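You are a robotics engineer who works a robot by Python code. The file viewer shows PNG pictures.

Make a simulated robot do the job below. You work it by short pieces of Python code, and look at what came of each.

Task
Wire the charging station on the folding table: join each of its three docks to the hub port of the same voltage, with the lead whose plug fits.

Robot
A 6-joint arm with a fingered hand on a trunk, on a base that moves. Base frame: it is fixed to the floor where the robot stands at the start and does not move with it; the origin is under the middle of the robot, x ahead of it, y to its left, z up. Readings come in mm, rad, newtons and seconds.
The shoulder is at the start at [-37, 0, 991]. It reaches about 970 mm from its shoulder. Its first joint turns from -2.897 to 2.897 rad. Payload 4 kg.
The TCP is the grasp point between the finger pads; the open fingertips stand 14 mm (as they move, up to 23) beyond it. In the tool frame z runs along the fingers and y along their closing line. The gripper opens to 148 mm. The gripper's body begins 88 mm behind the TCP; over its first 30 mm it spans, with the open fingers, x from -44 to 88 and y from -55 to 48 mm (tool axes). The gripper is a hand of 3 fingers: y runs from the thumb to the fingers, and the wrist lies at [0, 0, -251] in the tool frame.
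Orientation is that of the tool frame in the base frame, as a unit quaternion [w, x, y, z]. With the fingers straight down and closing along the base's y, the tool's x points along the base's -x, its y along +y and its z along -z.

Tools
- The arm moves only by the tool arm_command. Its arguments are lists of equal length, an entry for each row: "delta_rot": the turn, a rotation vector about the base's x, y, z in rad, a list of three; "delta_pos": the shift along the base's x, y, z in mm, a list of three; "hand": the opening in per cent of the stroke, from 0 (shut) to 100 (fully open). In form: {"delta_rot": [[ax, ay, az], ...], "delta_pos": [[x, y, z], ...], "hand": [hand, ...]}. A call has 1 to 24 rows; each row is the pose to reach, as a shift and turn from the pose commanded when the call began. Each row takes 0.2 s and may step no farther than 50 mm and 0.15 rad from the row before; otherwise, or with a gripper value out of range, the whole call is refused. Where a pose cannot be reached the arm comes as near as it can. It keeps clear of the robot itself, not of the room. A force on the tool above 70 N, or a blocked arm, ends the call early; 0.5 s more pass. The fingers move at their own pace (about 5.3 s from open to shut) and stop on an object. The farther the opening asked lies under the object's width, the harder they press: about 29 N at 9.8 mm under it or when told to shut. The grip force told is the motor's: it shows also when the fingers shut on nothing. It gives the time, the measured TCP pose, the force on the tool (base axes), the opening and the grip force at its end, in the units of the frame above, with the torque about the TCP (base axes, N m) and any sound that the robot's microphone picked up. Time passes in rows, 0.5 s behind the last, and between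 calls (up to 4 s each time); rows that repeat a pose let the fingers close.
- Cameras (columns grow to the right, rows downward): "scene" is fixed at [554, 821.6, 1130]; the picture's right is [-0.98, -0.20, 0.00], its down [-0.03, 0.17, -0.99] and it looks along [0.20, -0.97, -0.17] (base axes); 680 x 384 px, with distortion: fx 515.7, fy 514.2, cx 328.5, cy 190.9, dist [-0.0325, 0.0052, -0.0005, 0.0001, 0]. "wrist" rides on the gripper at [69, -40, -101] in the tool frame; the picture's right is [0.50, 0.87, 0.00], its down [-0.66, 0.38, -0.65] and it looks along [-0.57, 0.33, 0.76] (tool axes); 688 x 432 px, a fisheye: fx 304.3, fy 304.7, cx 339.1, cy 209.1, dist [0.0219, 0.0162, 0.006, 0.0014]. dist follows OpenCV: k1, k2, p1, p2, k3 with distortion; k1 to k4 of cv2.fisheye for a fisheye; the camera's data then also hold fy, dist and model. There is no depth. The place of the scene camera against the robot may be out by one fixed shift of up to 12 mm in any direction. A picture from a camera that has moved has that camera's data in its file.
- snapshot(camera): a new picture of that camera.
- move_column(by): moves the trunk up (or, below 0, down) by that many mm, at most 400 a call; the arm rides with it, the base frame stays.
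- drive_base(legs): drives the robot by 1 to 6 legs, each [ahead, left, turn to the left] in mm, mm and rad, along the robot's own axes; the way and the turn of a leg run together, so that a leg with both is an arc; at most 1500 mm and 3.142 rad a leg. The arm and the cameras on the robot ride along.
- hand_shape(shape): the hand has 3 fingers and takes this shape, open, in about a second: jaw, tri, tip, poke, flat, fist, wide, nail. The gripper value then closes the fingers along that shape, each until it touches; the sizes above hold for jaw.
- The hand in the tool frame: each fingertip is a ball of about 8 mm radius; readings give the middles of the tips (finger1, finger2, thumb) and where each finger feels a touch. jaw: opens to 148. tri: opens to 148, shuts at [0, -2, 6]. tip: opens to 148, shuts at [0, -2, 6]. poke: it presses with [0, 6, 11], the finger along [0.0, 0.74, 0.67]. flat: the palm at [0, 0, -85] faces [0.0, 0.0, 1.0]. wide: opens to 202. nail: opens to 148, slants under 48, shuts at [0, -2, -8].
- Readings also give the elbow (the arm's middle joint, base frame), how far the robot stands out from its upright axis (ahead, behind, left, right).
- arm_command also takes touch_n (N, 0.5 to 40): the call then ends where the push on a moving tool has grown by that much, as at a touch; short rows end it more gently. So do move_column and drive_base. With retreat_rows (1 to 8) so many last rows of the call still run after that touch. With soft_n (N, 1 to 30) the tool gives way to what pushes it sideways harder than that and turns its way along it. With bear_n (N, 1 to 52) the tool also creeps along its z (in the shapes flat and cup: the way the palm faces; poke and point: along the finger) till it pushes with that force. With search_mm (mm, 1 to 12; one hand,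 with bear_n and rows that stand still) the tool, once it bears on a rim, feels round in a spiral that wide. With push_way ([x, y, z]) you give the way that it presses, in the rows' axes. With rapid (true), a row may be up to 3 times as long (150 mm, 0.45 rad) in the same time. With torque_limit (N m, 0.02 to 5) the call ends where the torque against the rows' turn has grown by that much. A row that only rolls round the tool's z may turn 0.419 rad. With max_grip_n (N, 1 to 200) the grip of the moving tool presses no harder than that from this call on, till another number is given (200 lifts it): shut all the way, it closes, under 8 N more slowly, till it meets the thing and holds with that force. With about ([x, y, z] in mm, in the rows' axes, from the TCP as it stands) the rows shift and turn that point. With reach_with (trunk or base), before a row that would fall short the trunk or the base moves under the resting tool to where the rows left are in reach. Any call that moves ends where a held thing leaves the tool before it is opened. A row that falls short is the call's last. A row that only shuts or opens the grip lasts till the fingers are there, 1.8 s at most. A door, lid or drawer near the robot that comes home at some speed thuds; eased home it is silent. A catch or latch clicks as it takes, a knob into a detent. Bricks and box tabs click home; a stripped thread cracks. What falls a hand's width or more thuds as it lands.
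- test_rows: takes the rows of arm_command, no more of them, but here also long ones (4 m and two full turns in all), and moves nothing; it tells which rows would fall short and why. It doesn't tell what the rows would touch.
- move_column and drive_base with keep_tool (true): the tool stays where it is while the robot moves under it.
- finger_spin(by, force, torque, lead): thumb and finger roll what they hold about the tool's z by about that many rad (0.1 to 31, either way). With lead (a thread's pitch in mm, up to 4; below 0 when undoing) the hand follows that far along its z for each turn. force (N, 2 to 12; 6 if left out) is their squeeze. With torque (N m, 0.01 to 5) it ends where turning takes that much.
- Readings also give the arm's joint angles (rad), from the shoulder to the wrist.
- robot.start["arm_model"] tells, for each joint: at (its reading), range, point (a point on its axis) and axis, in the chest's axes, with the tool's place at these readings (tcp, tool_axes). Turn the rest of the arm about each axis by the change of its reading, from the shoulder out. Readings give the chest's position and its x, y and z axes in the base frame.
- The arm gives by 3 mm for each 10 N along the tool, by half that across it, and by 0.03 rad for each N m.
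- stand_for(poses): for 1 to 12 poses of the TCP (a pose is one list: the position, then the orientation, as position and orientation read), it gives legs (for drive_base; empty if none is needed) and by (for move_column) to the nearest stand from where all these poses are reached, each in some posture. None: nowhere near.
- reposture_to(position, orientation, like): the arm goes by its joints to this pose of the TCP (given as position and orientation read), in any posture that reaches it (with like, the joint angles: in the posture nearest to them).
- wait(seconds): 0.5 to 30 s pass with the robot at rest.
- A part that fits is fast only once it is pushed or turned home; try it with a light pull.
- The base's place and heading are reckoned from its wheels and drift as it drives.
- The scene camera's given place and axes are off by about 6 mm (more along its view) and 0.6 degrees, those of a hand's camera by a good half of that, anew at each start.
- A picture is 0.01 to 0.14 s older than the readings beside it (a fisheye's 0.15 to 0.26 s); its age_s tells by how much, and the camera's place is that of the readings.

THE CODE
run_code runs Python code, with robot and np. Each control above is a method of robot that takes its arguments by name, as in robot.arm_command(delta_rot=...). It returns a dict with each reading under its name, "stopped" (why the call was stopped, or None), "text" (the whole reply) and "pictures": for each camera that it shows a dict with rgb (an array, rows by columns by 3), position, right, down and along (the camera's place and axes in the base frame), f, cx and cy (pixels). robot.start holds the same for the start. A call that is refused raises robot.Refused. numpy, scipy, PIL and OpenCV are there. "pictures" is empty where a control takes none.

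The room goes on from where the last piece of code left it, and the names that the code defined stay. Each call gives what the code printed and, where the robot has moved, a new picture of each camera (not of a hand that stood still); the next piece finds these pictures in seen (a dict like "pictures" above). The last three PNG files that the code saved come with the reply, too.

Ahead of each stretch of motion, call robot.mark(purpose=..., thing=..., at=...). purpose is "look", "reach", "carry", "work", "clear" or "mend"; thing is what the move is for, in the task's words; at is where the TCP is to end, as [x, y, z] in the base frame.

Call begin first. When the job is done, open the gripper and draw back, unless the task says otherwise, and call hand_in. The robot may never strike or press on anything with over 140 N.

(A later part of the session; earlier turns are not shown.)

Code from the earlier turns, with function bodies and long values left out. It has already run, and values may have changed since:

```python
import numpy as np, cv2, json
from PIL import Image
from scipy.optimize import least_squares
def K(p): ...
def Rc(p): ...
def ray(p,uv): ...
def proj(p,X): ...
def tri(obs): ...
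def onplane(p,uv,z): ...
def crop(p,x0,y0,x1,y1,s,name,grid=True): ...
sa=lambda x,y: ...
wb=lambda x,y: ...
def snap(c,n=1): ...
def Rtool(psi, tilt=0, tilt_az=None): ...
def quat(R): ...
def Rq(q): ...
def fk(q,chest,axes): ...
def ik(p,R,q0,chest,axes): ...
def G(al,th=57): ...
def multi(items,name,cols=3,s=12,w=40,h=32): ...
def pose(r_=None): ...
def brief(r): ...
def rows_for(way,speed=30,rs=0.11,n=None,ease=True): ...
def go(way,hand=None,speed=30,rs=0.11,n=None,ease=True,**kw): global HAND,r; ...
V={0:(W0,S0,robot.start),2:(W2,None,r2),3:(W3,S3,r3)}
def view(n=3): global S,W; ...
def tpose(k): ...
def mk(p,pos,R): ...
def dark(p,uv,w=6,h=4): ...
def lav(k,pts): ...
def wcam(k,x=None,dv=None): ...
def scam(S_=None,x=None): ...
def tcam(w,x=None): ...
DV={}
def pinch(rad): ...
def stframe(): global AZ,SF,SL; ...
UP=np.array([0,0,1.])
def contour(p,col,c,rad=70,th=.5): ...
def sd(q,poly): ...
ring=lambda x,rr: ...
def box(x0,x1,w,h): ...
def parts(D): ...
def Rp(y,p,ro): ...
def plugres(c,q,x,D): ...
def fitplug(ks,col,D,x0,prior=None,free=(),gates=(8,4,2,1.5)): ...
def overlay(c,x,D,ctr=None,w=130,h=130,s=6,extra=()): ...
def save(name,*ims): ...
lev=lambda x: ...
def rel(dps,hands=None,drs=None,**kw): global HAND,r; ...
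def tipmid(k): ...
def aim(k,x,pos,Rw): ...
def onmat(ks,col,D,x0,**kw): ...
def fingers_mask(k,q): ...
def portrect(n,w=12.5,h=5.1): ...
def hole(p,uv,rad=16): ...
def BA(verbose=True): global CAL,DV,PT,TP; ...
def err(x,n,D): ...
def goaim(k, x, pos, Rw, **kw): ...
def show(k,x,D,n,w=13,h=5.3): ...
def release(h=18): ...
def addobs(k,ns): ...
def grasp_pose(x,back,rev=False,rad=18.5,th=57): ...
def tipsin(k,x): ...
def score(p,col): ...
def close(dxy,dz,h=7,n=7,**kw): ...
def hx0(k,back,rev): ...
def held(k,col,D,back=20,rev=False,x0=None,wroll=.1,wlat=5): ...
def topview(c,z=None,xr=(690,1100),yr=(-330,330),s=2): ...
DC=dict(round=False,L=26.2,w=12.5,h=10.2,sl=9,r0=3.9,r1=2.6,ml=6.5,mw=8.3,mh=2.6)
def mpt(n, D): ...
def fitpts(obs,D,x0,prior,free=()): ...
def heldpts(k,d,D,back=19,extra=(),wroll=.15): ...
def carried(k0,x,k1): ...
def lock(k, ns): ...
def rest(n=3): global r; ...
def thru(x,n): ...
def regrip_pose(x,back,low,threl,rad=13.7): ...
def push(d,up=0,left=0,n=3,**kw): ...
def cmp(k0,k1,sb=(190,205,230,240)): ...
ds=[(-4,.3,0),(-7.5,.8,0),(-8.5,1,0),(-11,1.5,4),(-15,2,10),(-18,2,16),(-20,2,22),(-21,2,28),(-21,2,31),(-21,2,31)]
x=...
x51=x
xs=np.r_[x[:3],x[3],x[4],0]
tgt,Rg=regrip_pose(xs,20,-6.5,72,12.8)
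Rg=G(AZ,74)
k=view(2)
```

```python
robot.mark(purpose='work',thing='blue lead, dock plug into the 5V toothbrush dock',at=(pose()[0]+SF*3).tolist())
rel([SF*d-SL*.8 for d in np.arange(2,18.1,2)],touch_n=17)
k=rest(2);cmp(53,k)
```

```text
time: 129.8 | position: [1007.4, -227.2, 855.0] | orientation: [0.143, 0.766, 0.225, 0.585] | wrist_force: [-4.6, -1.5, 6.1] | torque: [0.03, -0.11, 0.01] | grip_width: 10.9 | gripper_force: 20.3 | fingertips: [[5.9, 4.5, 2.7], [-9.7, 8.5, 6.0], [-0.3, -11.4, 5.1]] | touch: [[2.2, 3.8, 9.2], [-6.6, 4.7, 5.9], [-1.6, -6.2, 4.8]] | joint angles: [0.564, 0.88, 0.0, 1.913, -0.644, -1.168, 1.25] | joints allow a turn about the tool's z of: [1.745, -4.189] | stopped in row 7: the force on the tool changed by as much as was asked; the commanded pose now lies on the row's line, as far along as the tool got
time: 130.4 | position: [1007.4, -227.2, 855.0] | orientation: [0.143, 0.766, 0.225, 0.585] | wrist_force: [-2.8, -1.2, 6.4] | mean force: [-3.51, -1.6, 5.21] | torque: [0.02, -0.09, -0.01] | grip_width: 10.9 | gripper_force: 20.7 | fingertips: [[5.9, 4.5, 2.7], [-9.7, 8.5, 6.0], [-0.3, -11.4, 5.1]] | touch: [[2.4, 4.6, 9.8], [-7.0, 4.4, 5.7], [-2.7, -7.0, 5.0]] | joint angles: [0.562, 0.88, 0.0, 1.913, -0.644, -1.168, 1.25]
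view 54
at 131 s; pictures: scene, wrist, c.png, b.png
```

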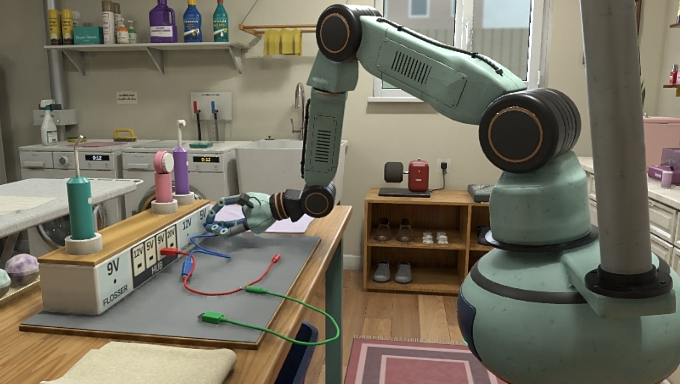

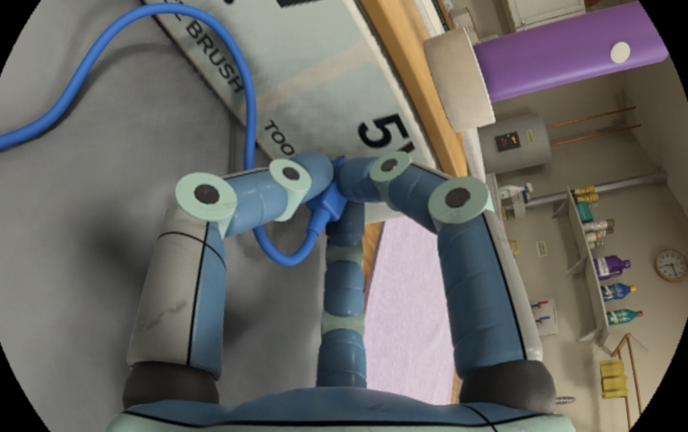

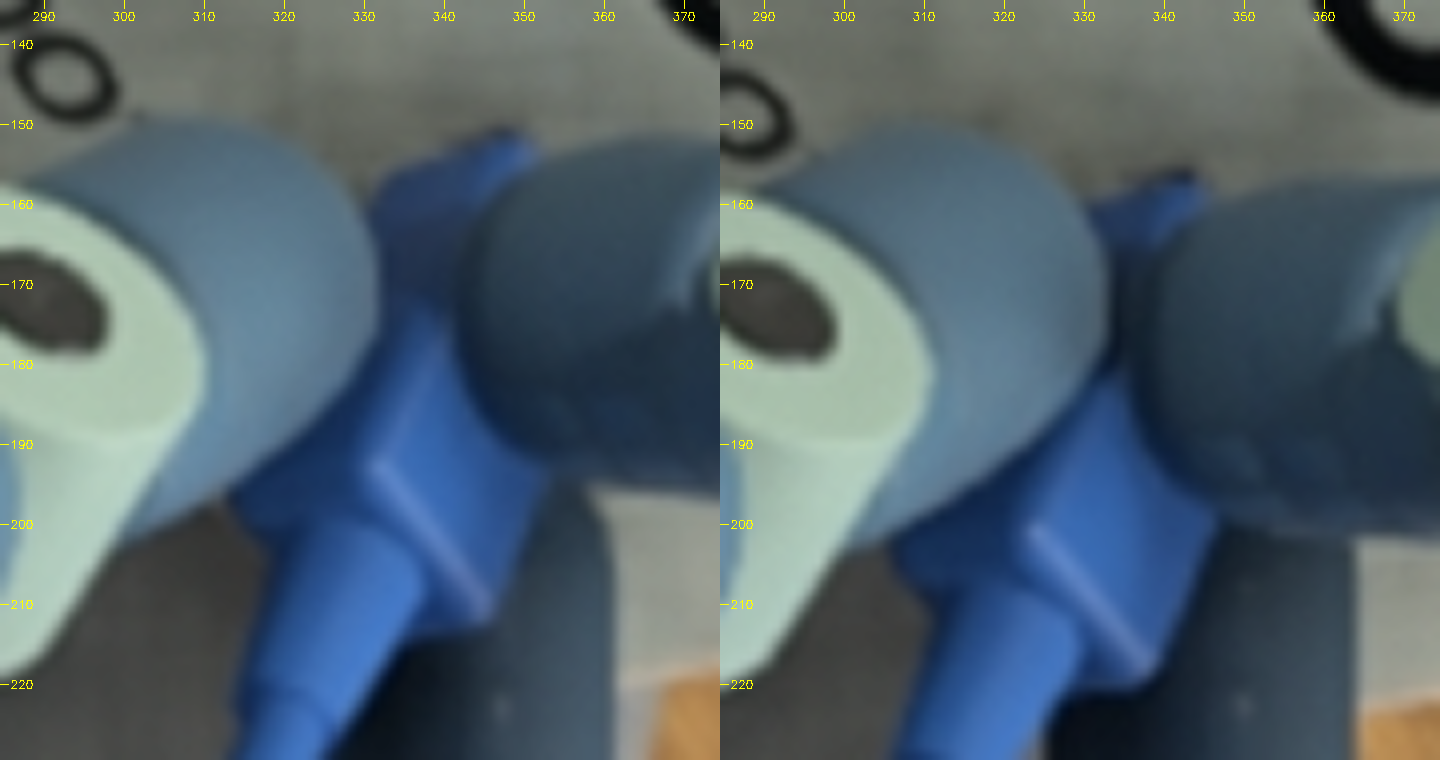

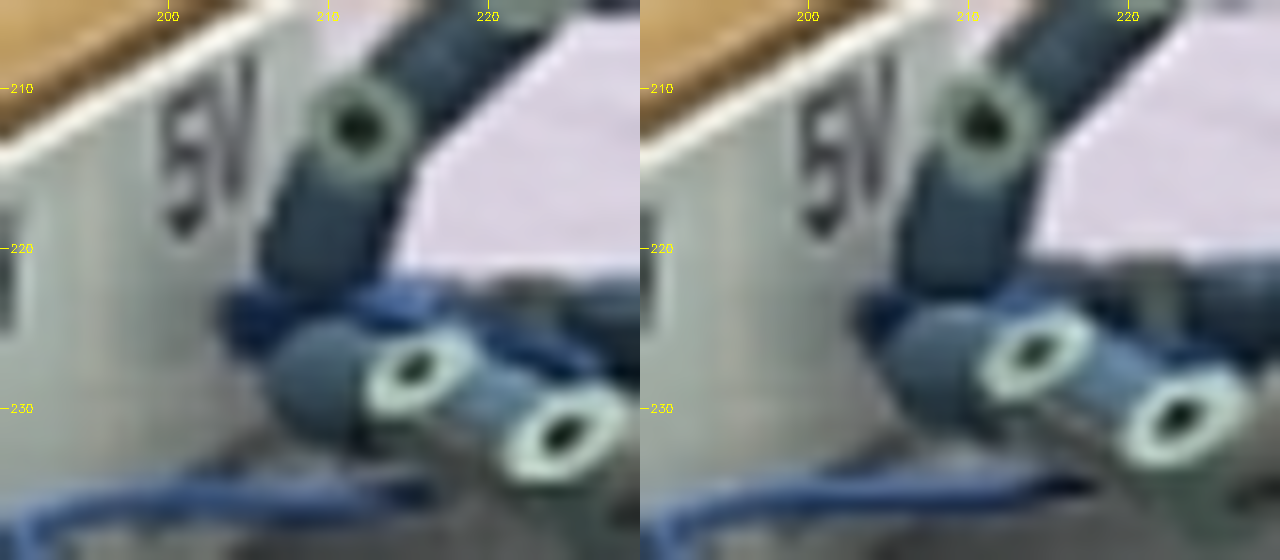

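```python
def rect(c,o,a0=-45,a1=75,b0=-35,b1=40,s=8):
    A,B=np.meshgrid(np.arange(a1,a0,-1/s),np.arange(b1,b0,-1/s))
    uv=proj(c,o+A[...,None]*SL+B[...,None]*UP).astype(np.float32)
    return cv2.remap(c['rgb'],uv[...,0],uv[...,1],cv2.INTER_CUBIC)
lock(35,['d5'])
ims=[rect(wcam(k),PT['d5'],s=4) for k in (35,41,43,44,46,50,52,53,54)]
Image.fromarray(np.vstack([np.hstack(ims[i:i+3]) for i in (0,3,6)])).save('a.png')
```

```text
{'d5': array([ 0.97, -0.95])}
at 131 s; pictures: a.png
```

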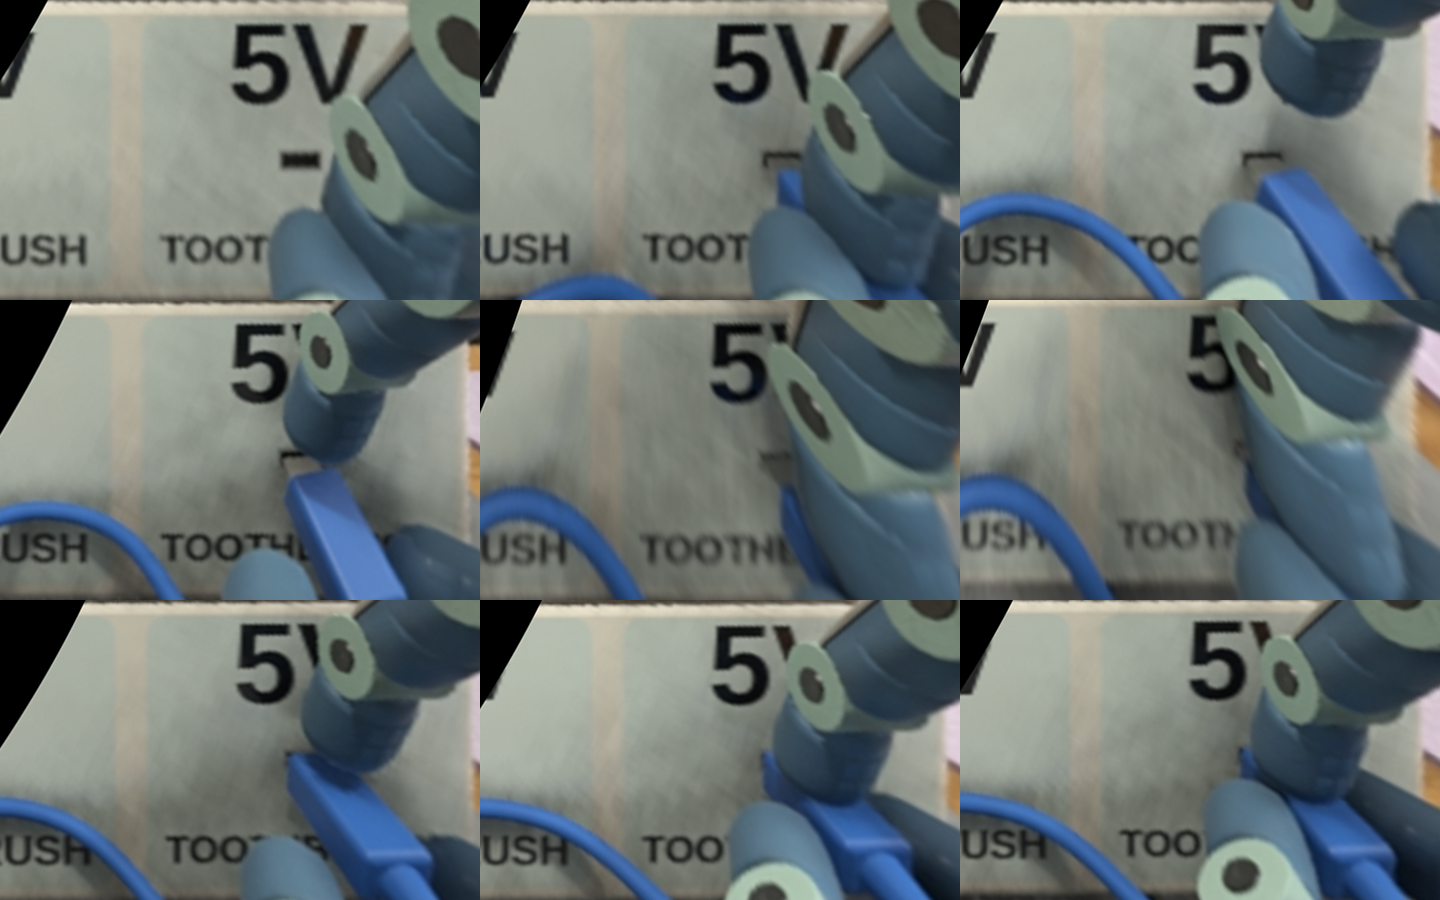

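```python
def hp(a):
    g=a.astype(np.float32).mean(2);return g
def facelock(k,ref,o,boxes,it=2):
    s=8
    for _ in range(it):
        P3=[];UV=[];c=wcam(k);sc=[]
        for a0,a1,b0,b1 in boxes:
            T=hp(rect(wcam(ref),o,a0,a1,b0,b1,s));I=hp(rect(c,o,a0-4,a1+4,b0-4,b1+4,s))
            m=cv2.matchTemplate(I,T,cv2.TM_CCOEFF_NORMED);_,v,_,l=cv2.minMaxLoc(m);sc.append(round(v,2))
            if v<.8: continue
            X=o+SL*(a0+a1)/2+UP*(b0+b1)/2;P3.append(X);UV.append(proj(c,X-SL*(l[0]/s-4)-UP*(l[1]/s-4)))
        f=lambda d:np.r_[((proj(wcam(k,None,d),np.array(P3))-np.array(UV))/.2).ravel(),d/([.8]*3+[.002]*3)]
        so=least_squares(f,DV.get(k,np.zeros(6)));DV[k]=so.x
    print(k,'dv',DV[k][:3],'match',sc,'res',(so.fun[:-6]*.2).round(1))
BX=[(7,20,12,35),(16,36,-27,-17),(53,70,-27,-17)]
for k in (41,52,53,54): facelock(k,35,PT['d5'],BX)
free_=lambda x:[x[5]*.05]
for k,d in [(52,dict(RLT=(327,185),FLT=(350.5,142),RRT=(344.5,206),FLB=(335,147.3),RLB=(310,187.5),SRE=(316,216.5))),(53,dict(RLT=(330.5,192),FLT=(349,151),RRT=(346,213),FLB=(332.5,157.5),RLB=(312.7,196.5),SRE=(321,225))),(54,dict(RLT=(322.3,200),FLT=(343.5,156.5),RRT=(339,220.5),RLB=(305.5,204)))]:
    x,_=fitpts([(wcam(k),d)],DC,x51,lambda x:[thru(x,'d5')[0]*2,x[5]*.05]);err(x,'d5',DC);q=x[:3]-PT['d5'];print('front',q@SF,q@SL,q[2]);tipsin(k,x)
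show(54,x,DC,'d5',9.2,3.4)
```

```text
41 dv [-0.22  0.59  0.01] match [1.0, 0.98, 0.98] res [ 0. -0. -0.  0. -0. -0.]
52 dv [ 0.24  1.13 -0.22] match [0.99, 0.97, 0.68] res [-0. -0. -0. -0.]
53 dv [-0.56  0.39  0.52] match [0.99, 0.97, 0.74] res [ 0.1 -0.  -0.1  0. ]
54 dv [-1.19 -0.01 -0.41] match [0.99, 0.97, 0.72] res [ 0.1  0.  -0.1 -0. ]
fit [1023.82 -227.33  851.79    3.81   11.57   -4.11] res [-0.2  0.7  0.7  1.  -1.  -0.8  0.   0.3  0.1  1.2  0.9 -1.7  1.  -0.1]
tip vs port: ahead 3.56 left 0.57 up 0.87 | yaw 1.3 pitch 11.6 roll -4.1
front -3.098713850495668 0.41733785767977755 -0.4971633083191591
tips in plug frame [[-7.2, -1.5, 15.4], [-20.8, -18.1, -11.0], [-20.7, 15.2, -8.1]]
fit [1023.24 -227.43  852.36    2.54    5.07   -2.83] res [-0.1  1.3  0.4  1.   0.2 -0.4  0.  -0.1 -0.5  1.1  0.3 -2.3  0.7 -0.1]
tip vs port: ahead 3.09 left 0.35 up 0.67 | yaw 0.0 pitch 5.1 roll -2.8
front -3.6822489287626397 0.3428314263168817 0.07039835276793838
tips in plug frame [[-11.6, 1.1, 9.5], [-15.8, -10.0, -4.7], [-17.2, 12.4, -4.5]]
fit [1023.36 -227.65  852.43    2.86    6.91   -3.94] res [ 0.1  0.5  0.3  0.8  0.1 -1.2 -0.4  0.1  0.3 -0.1]
tip vs port: ahead 3.17 left 0.16 up 0.96 | yaw 0.4 pitch 6.9 roll -3.9
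front -3.5773217069203436 0.11874104037072666 0.14463015490116504
tips in plug frame [[-11.1, 0.1, 10.1], [-12.5, -10.4, -2.5], [-14.0, 11.6, -2.4]]
at 131 s; pictures: a.png
```

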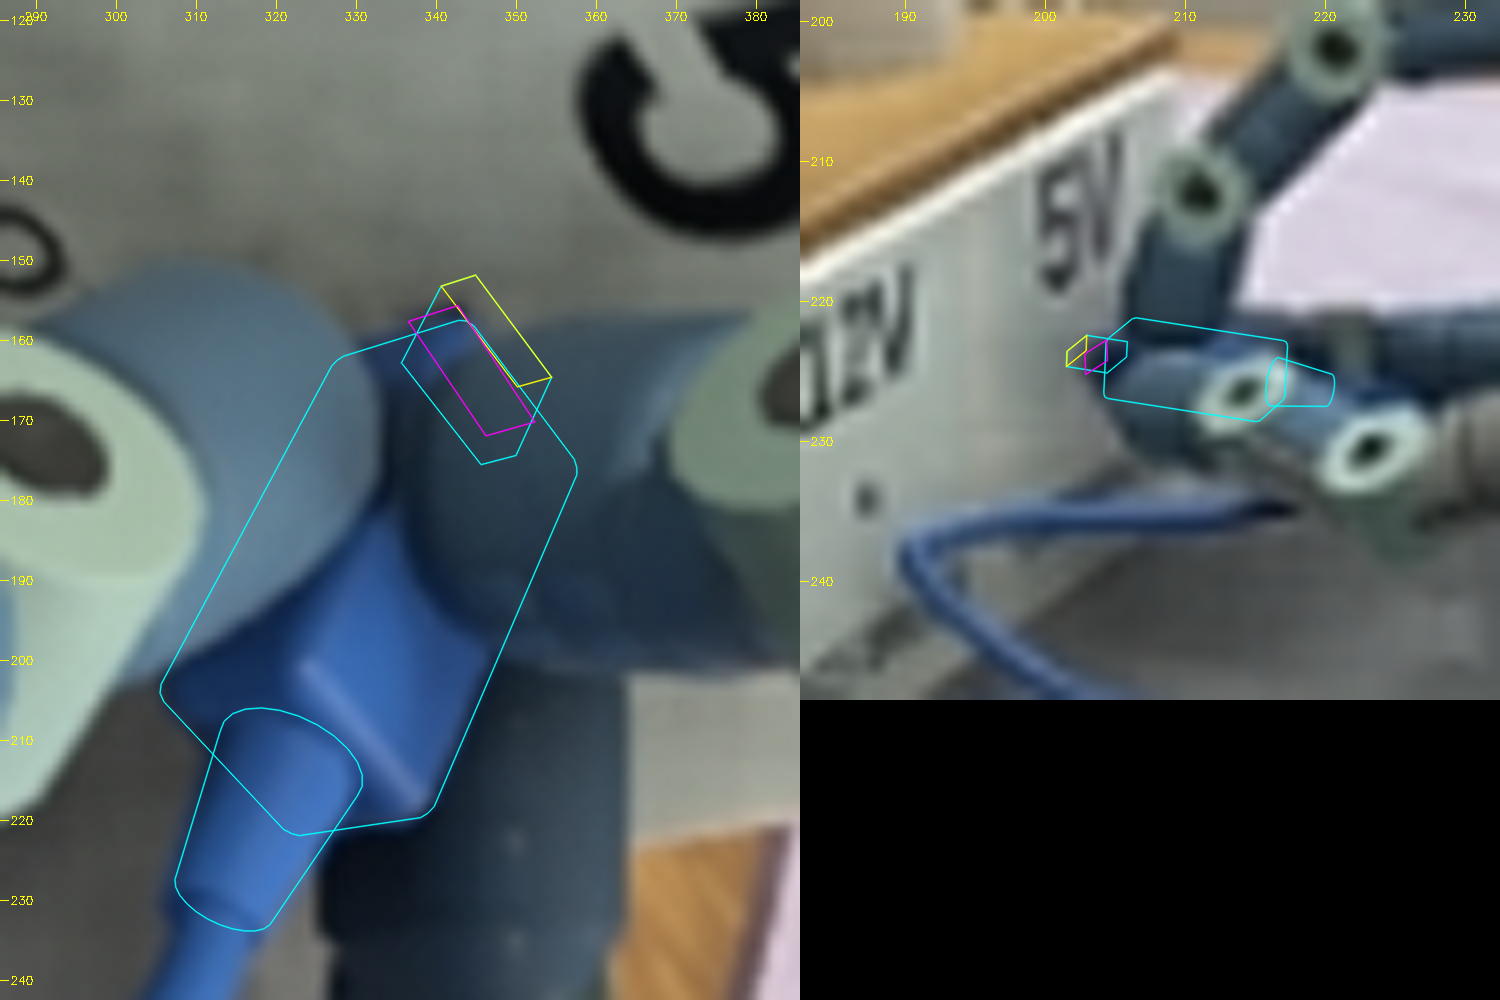

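```python
robot.mark(purpose='reach',thing='blue lead, dock plug: behind its rear face',at=[985,-229,853])
def behind(n,gap,L=26.2,th=77):
    Rg=G(AZ,th);return PT[n]-SF*(gap+L+6.5)-Rg@[0,0,6],Rg
tgt,Rg=behind('d5',3.2);print(tgt)
p,R=pose()
rel([-SF*2.5+UP*1.5,-SF*4+UP*.5],[11,11])
go([(tgt-UP*4,Rg)],speed=5)
k=rest(2);crop(W,260,100,400,255,7,'c.png');crop(S,185,200,245,250,16,'b.png')
```

```text
[ 985.23 -229.44  853.64]
time: 131.9 | position: [1003.2, -226.5, 852.4] | orientation: [0.142, 0.767, 0.225, 0.584] | wrist_force: [0.8, -0.5, 0.9] | torque: [-0.01, -0.01, 0.0] | grip_width: 16.0 | gripper_force: 0.0 | fingertips: [[13.6, 7.8, 6.3], [-14.8, 9.4, 5.4], [0.6, -15.4, 6.5]] | touch: [-, [-10.8, 2.7, 6.0], -] | joint angles: [0.565, 0.88, 0.0, 1.922, -0.646, -1.171, 1.244] | joints allow a turn about the tool's z of: [1.745, -4.189]
time: 133.2 | position: [985.1, -230.8, 848.1] | orientation: [0.147, 0.752, 0.219, 0.604] | wrist_force: [0.5, -0.3, 0.7] | torque: [-0.01, -0.03, -0.03] | grip_width: 16.0 | gripper_force: 0.1 | fingertips: [[13.6, 7.8, 6.3], [-14.0, 8.2, 6.4], [0.6, -15.4, 6.5]] | joint angles: [0.592, 0.913, 0.0, 1.955, -0.644, -1.281, 1.21] | joints allow a turn about the tool's z of: [1.745, -4.189]
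time: 133.8 | position: [985.3, -230.6, 848.2] | orientation: [0.147, 0.752, 0.22, 0.604] | wrist_force: [-0.2, 0.2, 0.1] | mean force: [0.84, -0.34, 0.61] | torque: [0.01, 0.02, -0.01] | grip_width: 18.2 | gripper_force: 0.1 | fingertips: [[13.6, 7.8, 6.3], [-14.0, 8.2, 6.4], [-0.1, -15.3, 4.8]] | joint angles: [0.592, 0.913, 0.0, 1.953, -0.644, -1.281, 1.21]
view 55
at 134 s; pictures: scene, wrist, c.png, b.png
```

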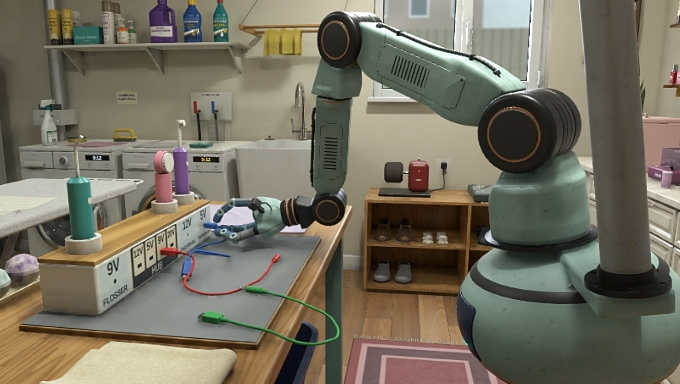

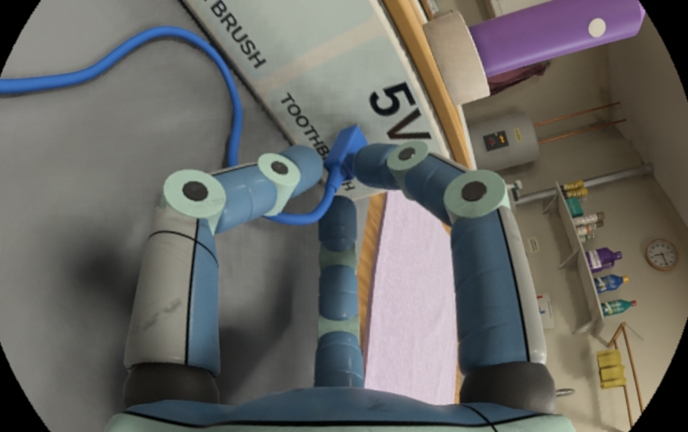

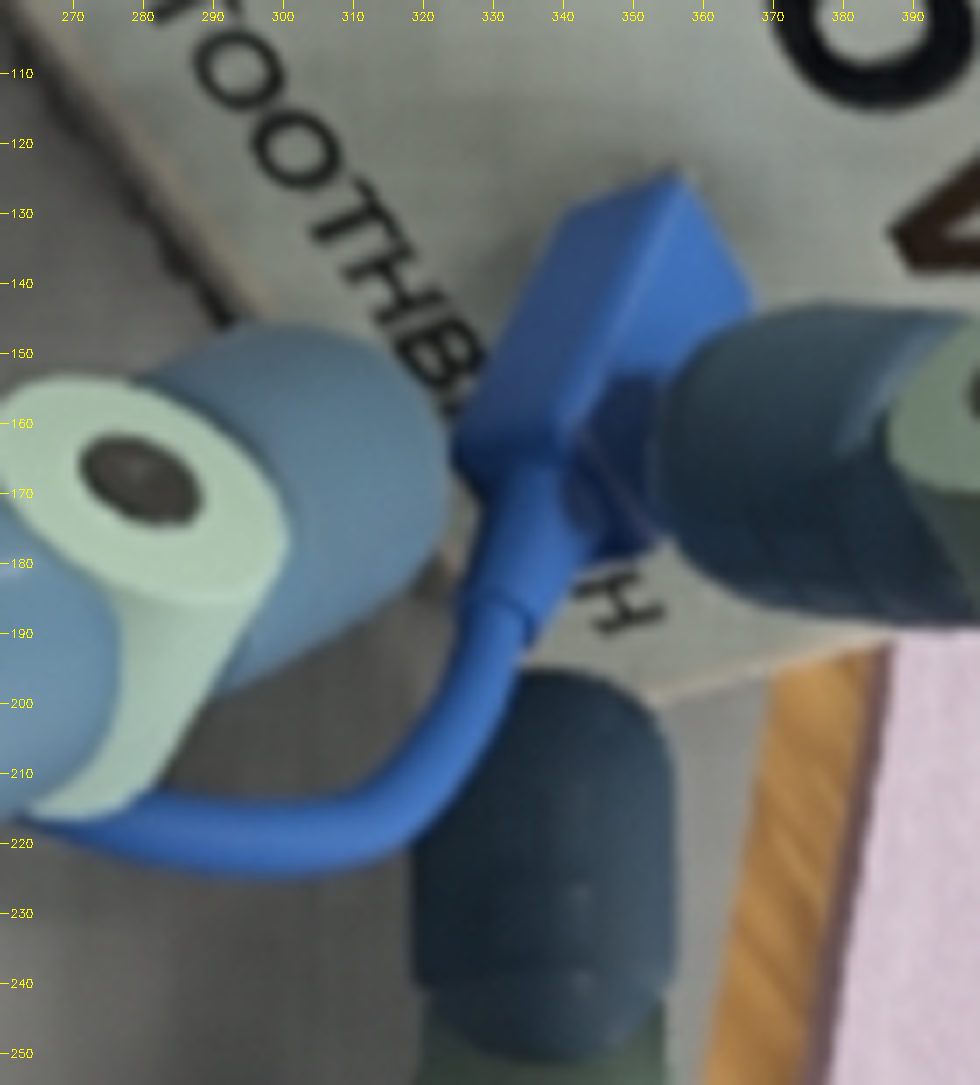

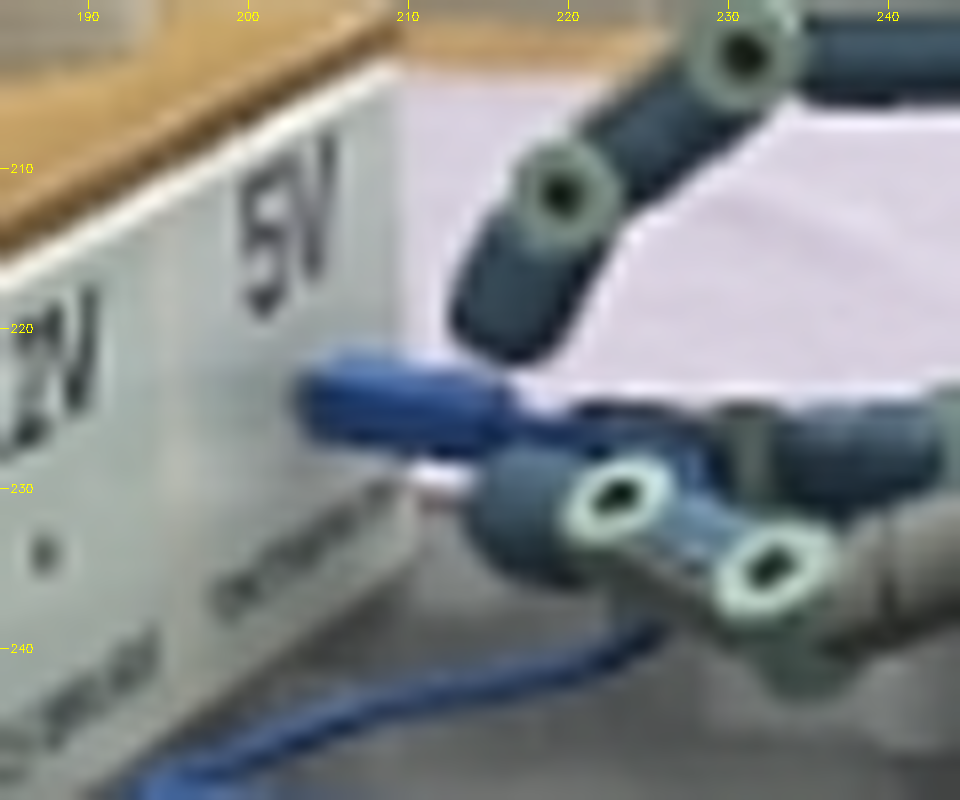

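```python
facelock(55,35,PT['d5'],BX)
x,_=fitpts([(wcam(55),dict(RLT=(340.5,161),FLT=(356,124.3),FRT=(367.8,142),RRT=(353.5,178),FLB=(341,129.7),RLB=(323.8,164),SRE=(330.7,188.5)))],DC,x51,lambda x:[thru(x,'d5')[0]*2,thru(x,'d5')[1],x[5]*.05]);err(x,'d5',DC);tipsin(55,x)
p,R=tipmid(55);c_=p+R@[0,0,6]-PT['d5'];print(c_@SF,c_@SL,c_[2])
d=-SF*3-SL*(c_@SL)
rel([d,d+UP*.3,d+UP*2]+[d-UP*c_[2]]*4,[11]+[0]*6,max_grip_n=14)
k=view(2);crop(W,260,100,400,255,7,'c.png');crop(S,185,200,245,250,16,'b.png')
```

```text
55 dv [-0.11  0.36  0.  ] match [1.0, 0.96, 0.98] res [-0.   0.  -0.1  0.1  0.1 -0.1]
fit [1025.54 -227.72  851.65    5.56   10.13   -0.82] res [-0.4 -0.2  0.6  0.1  0.3 -0.1  0.1  0.9 -0.4 -0.5 -0.9  0.9  0.8 -1.2  0.  -0.4 -0. ]
tip vs port: ahead 5.28 left 0.30 up 0.56 | yaw 3.1 pitch 10.1 roll -0.8
tips in plug frame [[-27.0, 0.5, 16.8], [-37.0, -13.0, -5.1], [-36.9, 14.3, -4.0]]
-34.76809040829741 -0.8891991389739508 -4.026314671219893
time: 136.5 | position: [983.0, -230.9, 855.1] | orientation: [0.147, 0.751, 0.219, 0.606] | wrist_force: [-1.7, -0.9, 2.0] | mean force: [-2.23, -0.35, 2.02] | torque: [-0.02, -0.12, -0.02] | grip_width: 0.0 | gripper_force: 14.0 | fingertips: [[6.6, 3.3, 5.6], [-9.2, 4.7, 7.1], [0.0, -8.0, 6.4]] | touch: [[4.4, 3.9, 12.5], [-4.6, 1.9, 6.5], [-0.6, -1.5, 6.7]] | joint angles: [0.597, 0.902, 0.0, 1.969, -0.648, -1.288, 1.208] | joints allow a turn about the tool's z of: [1.745, -4.189]
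view 56
at 136 s; pictures: scene, wrist, c.png, b.png
```

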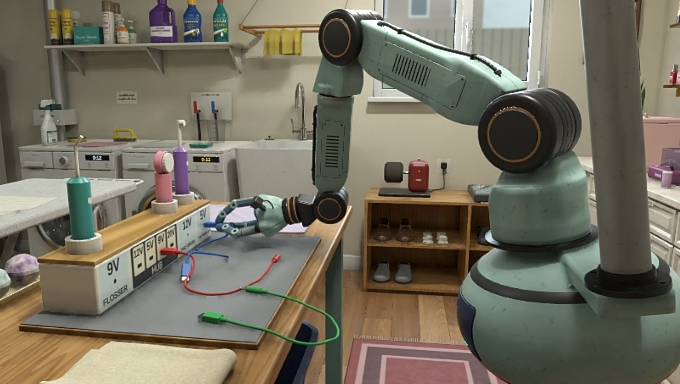

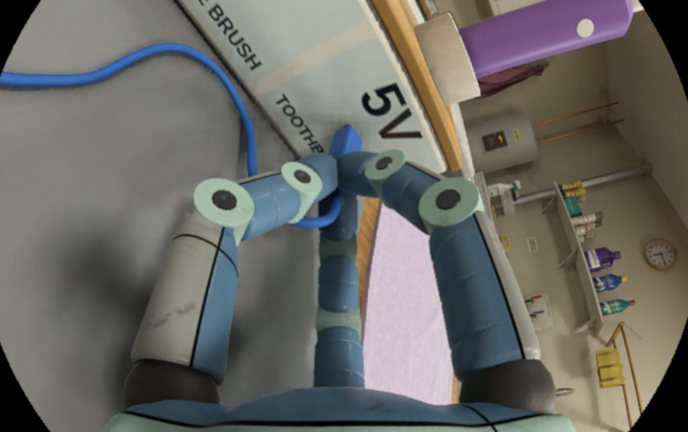

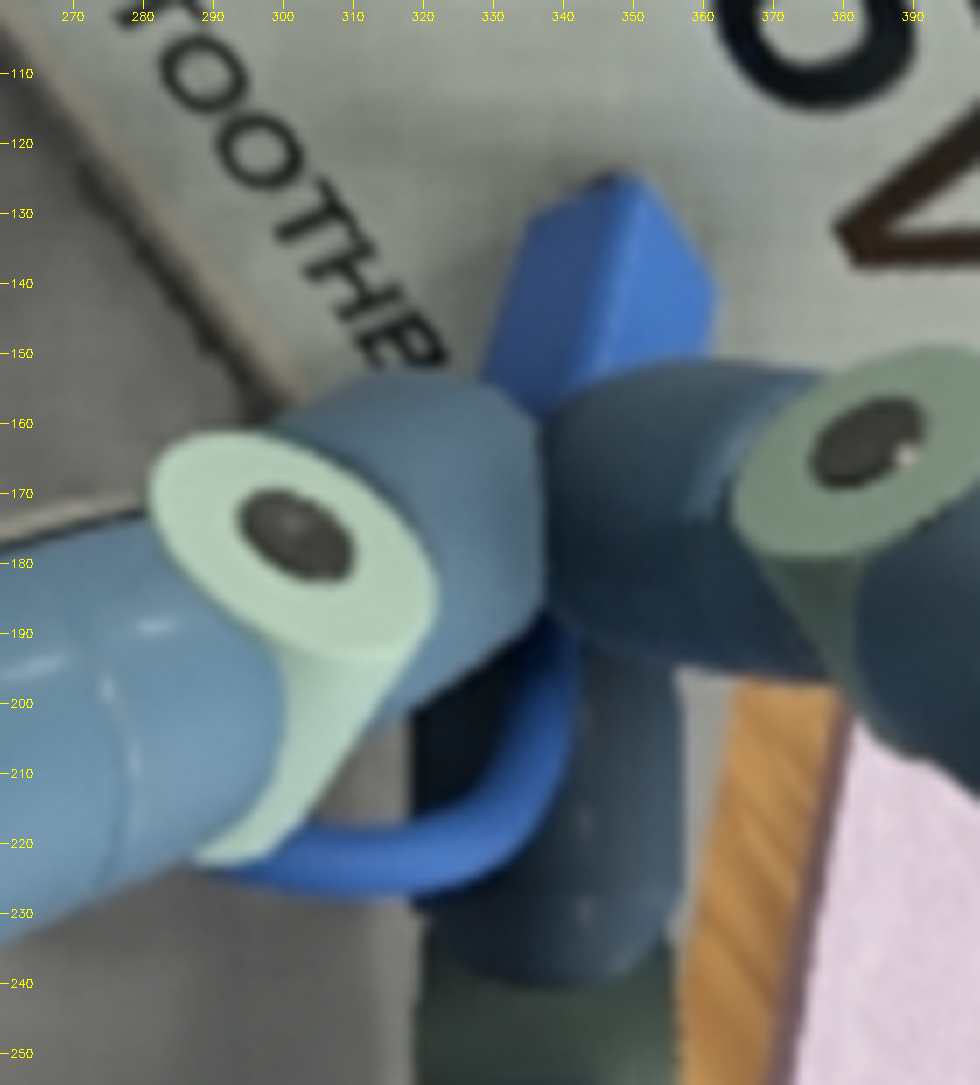

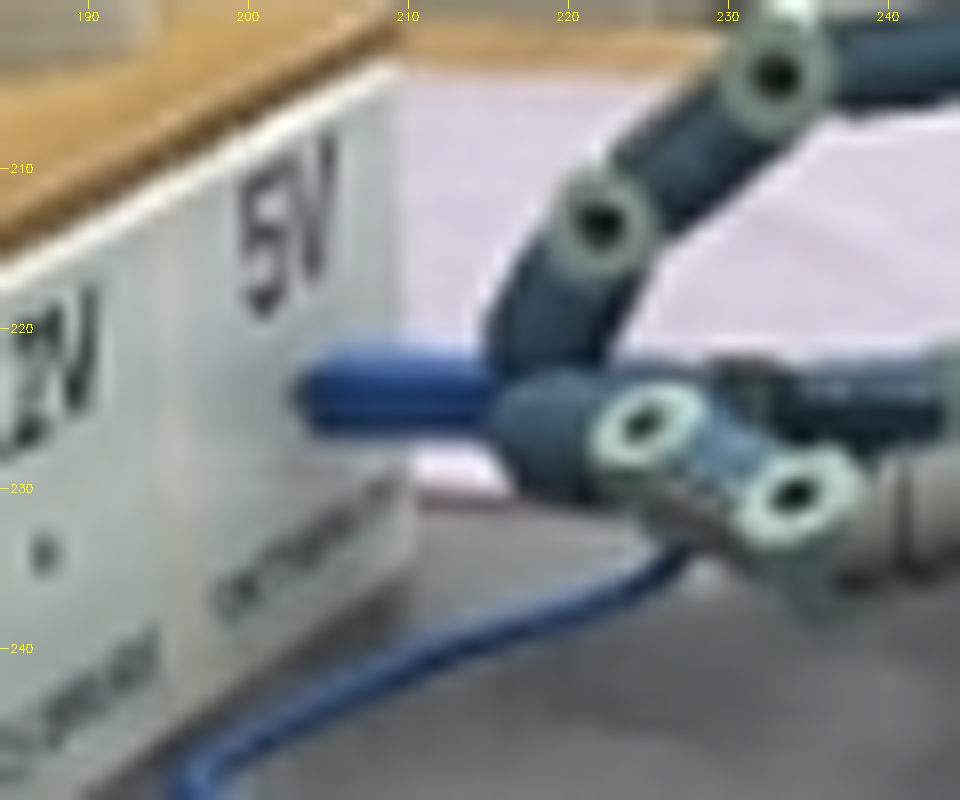

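```python
robot.mark(purpose='work',thing='blue lead, dock plug into the 5V toothbrush dock',at=(pose()[0]+SF*5).tolist())
push(8,-.8,n=4)
k=view(2)
def cmp(k0,k1,sb=(190,205,230,240),wb=(300,110,390,205)):
    save('c.png',crop(V[k0][0],*wb,8,'/tmp/t.jpg'),crop(V[k1][0],*wb,8,'/tmp/t.jpg'))
    save('b.png',crop(V[k0][1],*sb,16,'/tmp/t.jpg'),crop(V[k1][1],*sb,16,'/tmp/t.jpg'))
cmp(56,k)
```

```text
time: 137.8 | position: [986.4, -229.3, 854.4] | orientation: [0.148, 0.75, 0.217, 0.607] | wrist_force: [-9.5, -1.5, 5.8] | mean force: [-9.93, -1.25, 5.39] | torque: [0.02, -0.16, -0.03] | grip_width: 0.0 | gripper_force: 14.6 | fingertips: [[6.6, 3.3, 5.6], [-9.2, 4.7, 7.1], [0.0, -8.0, 6.4]] | touch: [[3.8, 4.2, 14.3], [-5.3, 1.9, 5.8], [-1.9, -2.3, 7.5]] | joint angles: [0.59, 0.906, 0.0, 1.958, -0.641, -1.285, 1.21] | joints allow a turn about the tool's z of: [1.745, -4.189] | heard: snap
view 57
at 138 s; pictures: scene, wrist, c.png, b.png
```

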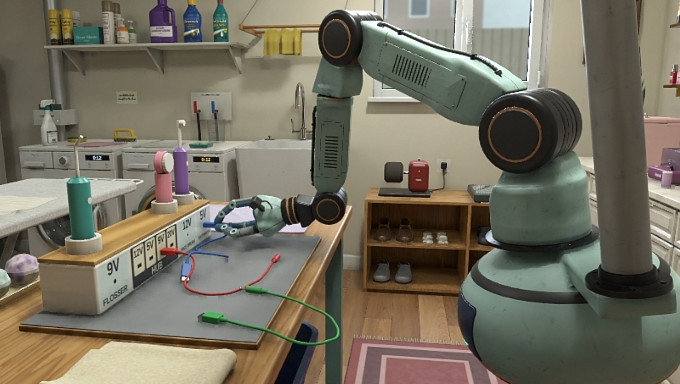

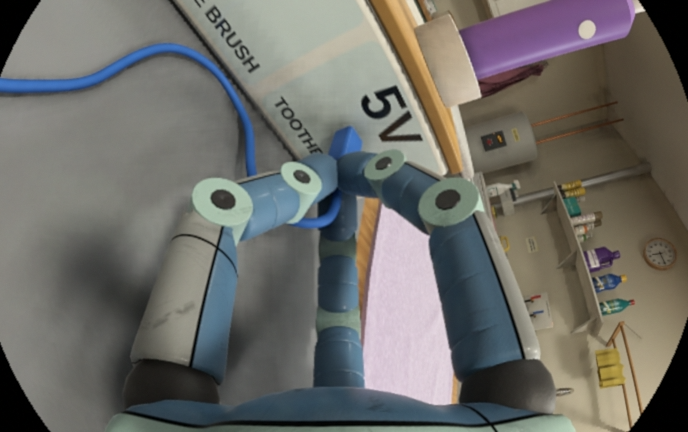

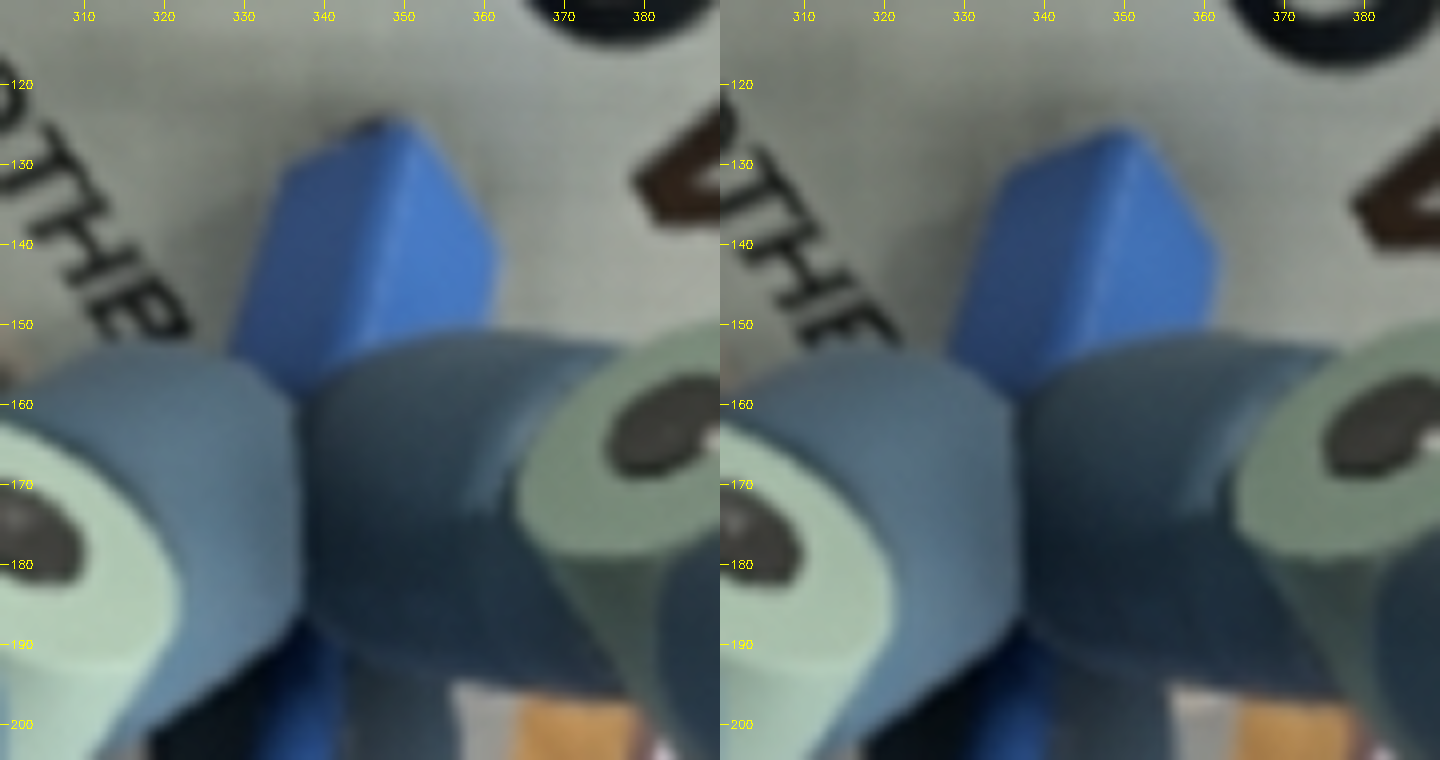

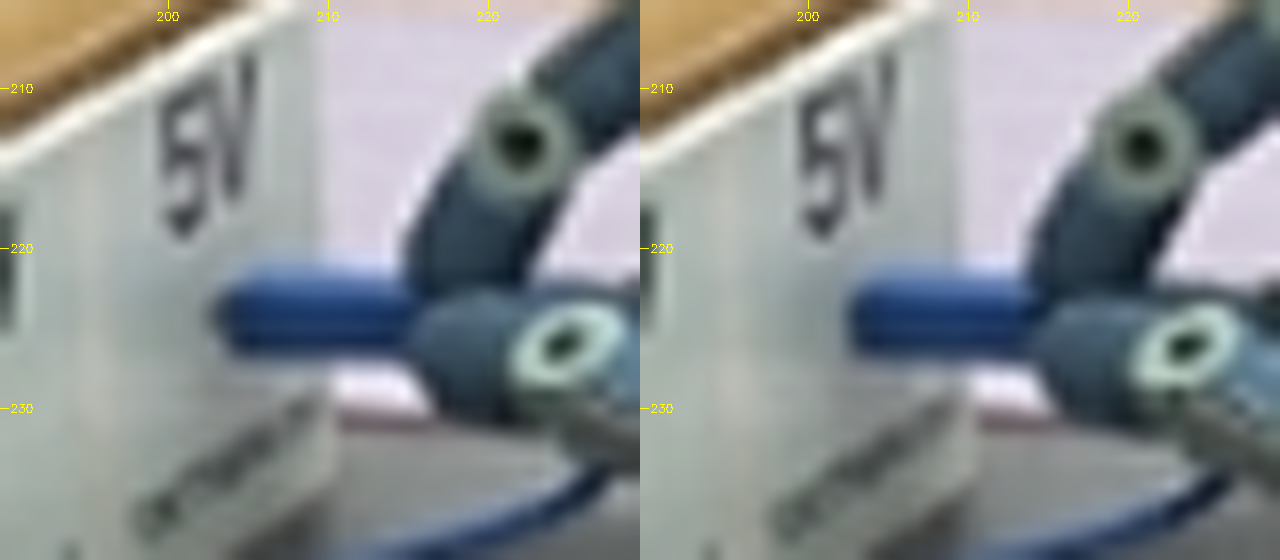

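```python
push(-10.3,1.2,n=3)
k=view(2);cmp(57,k)
```

```text
time: 138.9 | position: [984.8, -228.4, 855.3] | orientation: [0.148, 0.75, 0.219, 0.606] | wrist_force: [7.1, -0.8, 1.6] | mean force: [6.44, -0.34, 1.43] | torque: [0.01, -0.14, -0.02] | grip_width: 0.0 | gripper_force: 14.2 | fingertips: [[6.6, 3.3, 5.6], [-9.2, 4.7, 7.1], [0.0, -8.0, 6.4]] | touch: [[3.1, 5.1, 13.2], [-4.1, 2.5, 7.4], [-1.4, -2.2, 5.8]] | joint angles: [0.592, 0.901, 0.0, 1.97, -0.644, -1.29, 1.206] | joints allow a turn about the tool's z of: [1.745, -4.189]
view 58
at 139 s; pictures: scene, wrist, c.png, b.png
```

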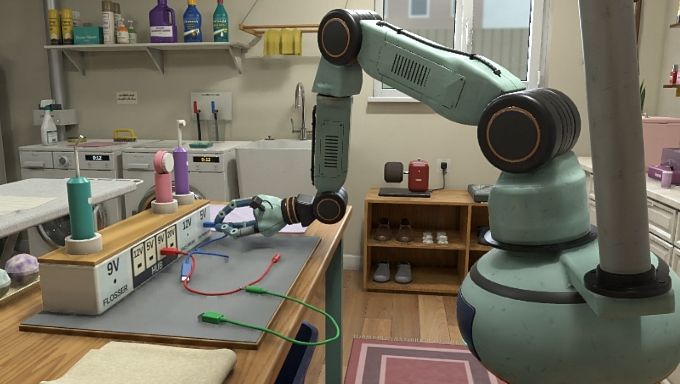

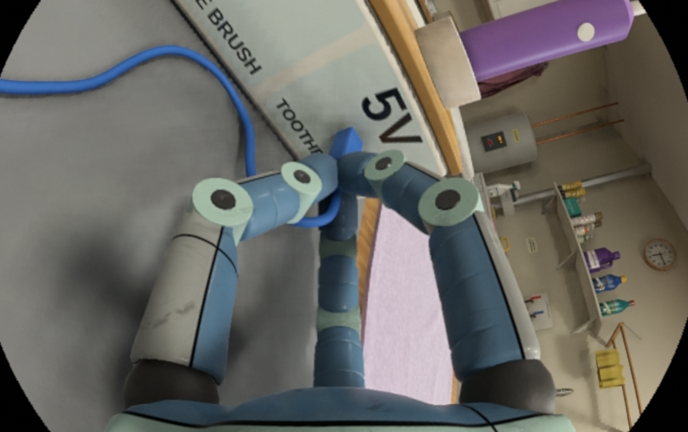

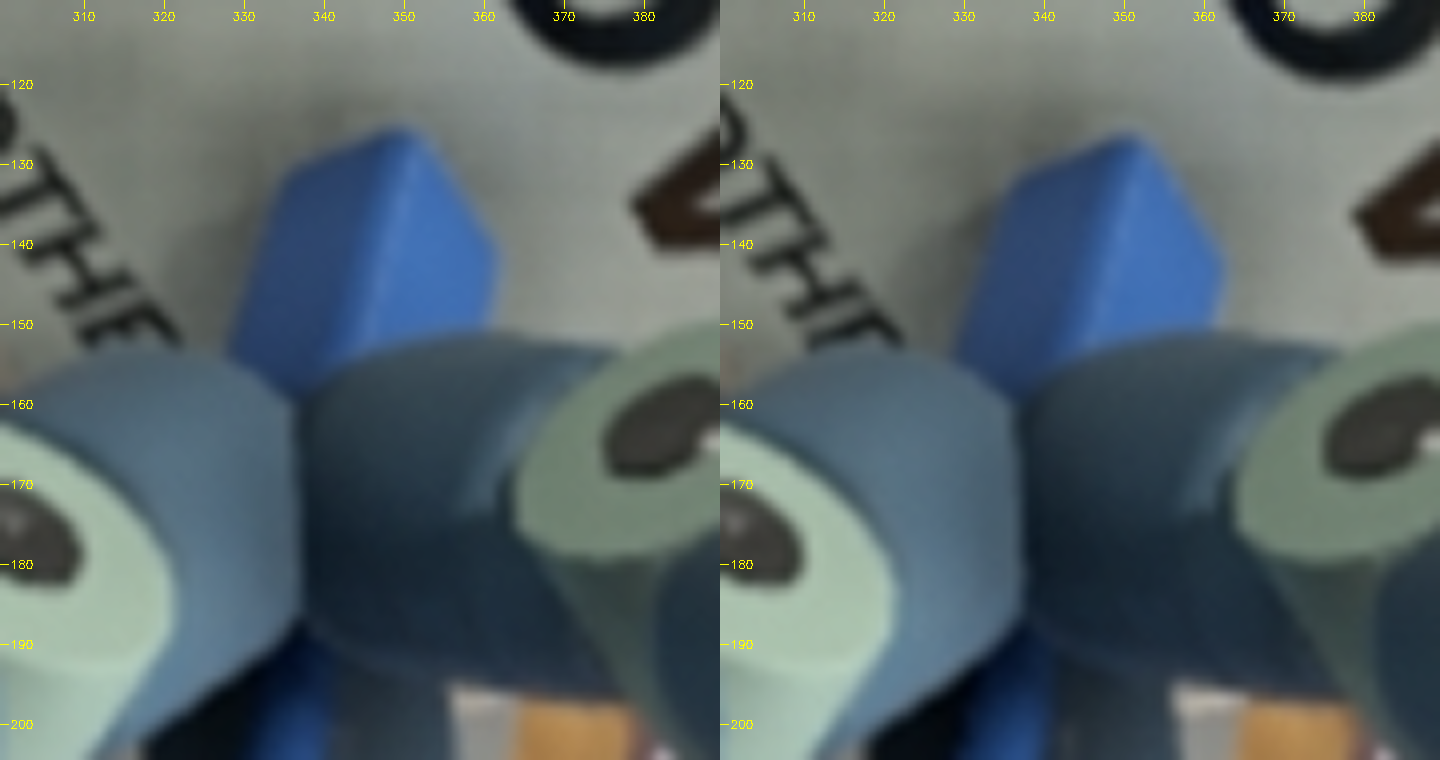

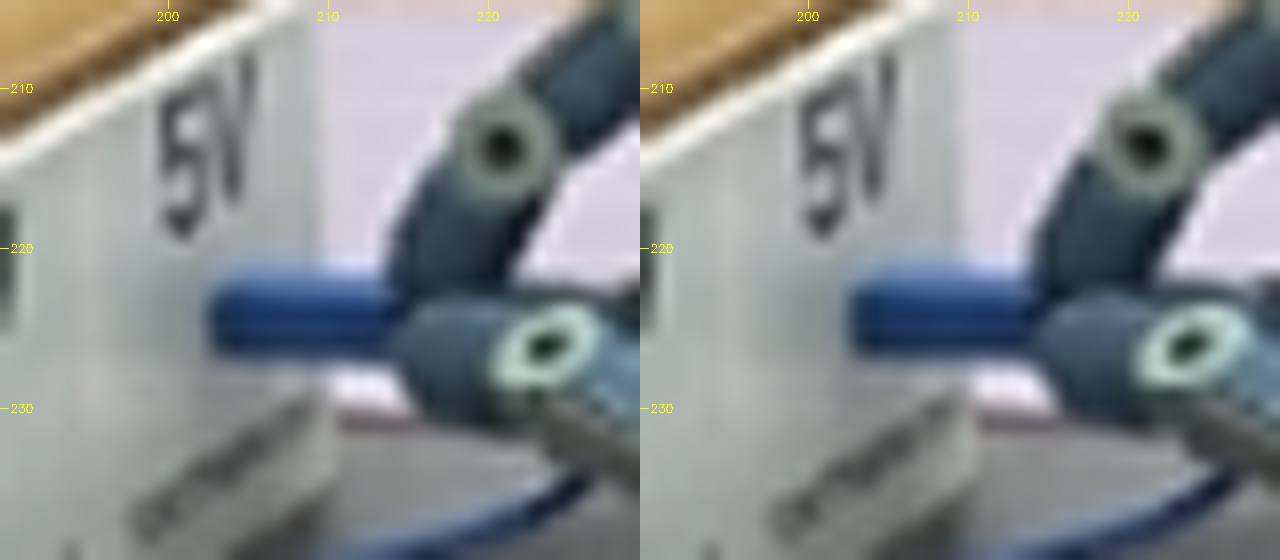

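```python
robot.mark(purpose='clear',thing='blue lead, dock plug seated',at=[980,-228,890])
rel([SF*3.8,SF*3.8+UP*.3,SF*3+UP*5,UP*18,-SF*6+UP*35],[0,19,19,19,19])
robot.mark(purpose='reach',thing='blue lead, hub plug',at=[960,-15,850])
go([([955,-150,905],G(AZ,66)),([925,-35,885],G(AZ,57))],speed=20)
k=rest(3);crop(W,0,0,688,432,2,'c.png');crop(S,150,210,250,300,11,'b.png')
```

```text
time: 141.0 | position: [973.5, -229.2, 887.0] | orientation: [0.148, 0.752, 0.218, 0.604] | wrist_force: [0.4, -0.2, -0.1] | torque: [0.01, -0.01, 0.01] | grip_width: 28.7 | gripper_force: 0.0 | fingertips: [[19.0, 10.7, 6.3], [-19.1, 11.3, 6.6], [0.7, -22.8, 5.9]] | joint angles: [0.613, 0.806, 0.0, 2.04, -0.668, -1.269, 1.227] | joints allow a turn about the tool's z of: [1.745, -4.189]
time: 143.8 | position: [927.3, -35.9, 886.4] | orientation: [0.117, 0.842, 0.249, 0.464] | wrist_force: [-0.1, 0.2, -0.3] | torque: [0.01, -0.02, 0.02] | grip_width: 28.3 | gripper_force: 0.0 | fingertips: [[19.0, 10.7, 6.3], [-19.1, 11.3, 6.6], [0.7, -22.8, 5.9]] | joint angles: [0.162, 0.494, 0.0, 2.386, -0.215, -0.904, 1.094] | joints allow a turn about the tool's z of: [1.92, -4.014]
time: 144.3 | position: [927.4, -36.0, 886.4] | orientation: [0.117, 0.842, 0.249, 0.464] | wrist_force: [0.4, -0.2, 0.3] | mean force: [0.05, -0.12, 0.14] | torque: [0.01, -0.01, 0.02] | grip_width: 28.3 | gripper_force: 0.1 | fingertips: [[19.0, 10.7, 6.3], [-19.1, 11.3, 6.6], [0.7, -22.8, 5.9]] | joint angles: [0.164, 0.494, 0.0, 2.386, -0.216, -0.904, 1.096]
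view 59
at 144 s; pictures: scene, wrist, c.png, b.png
```

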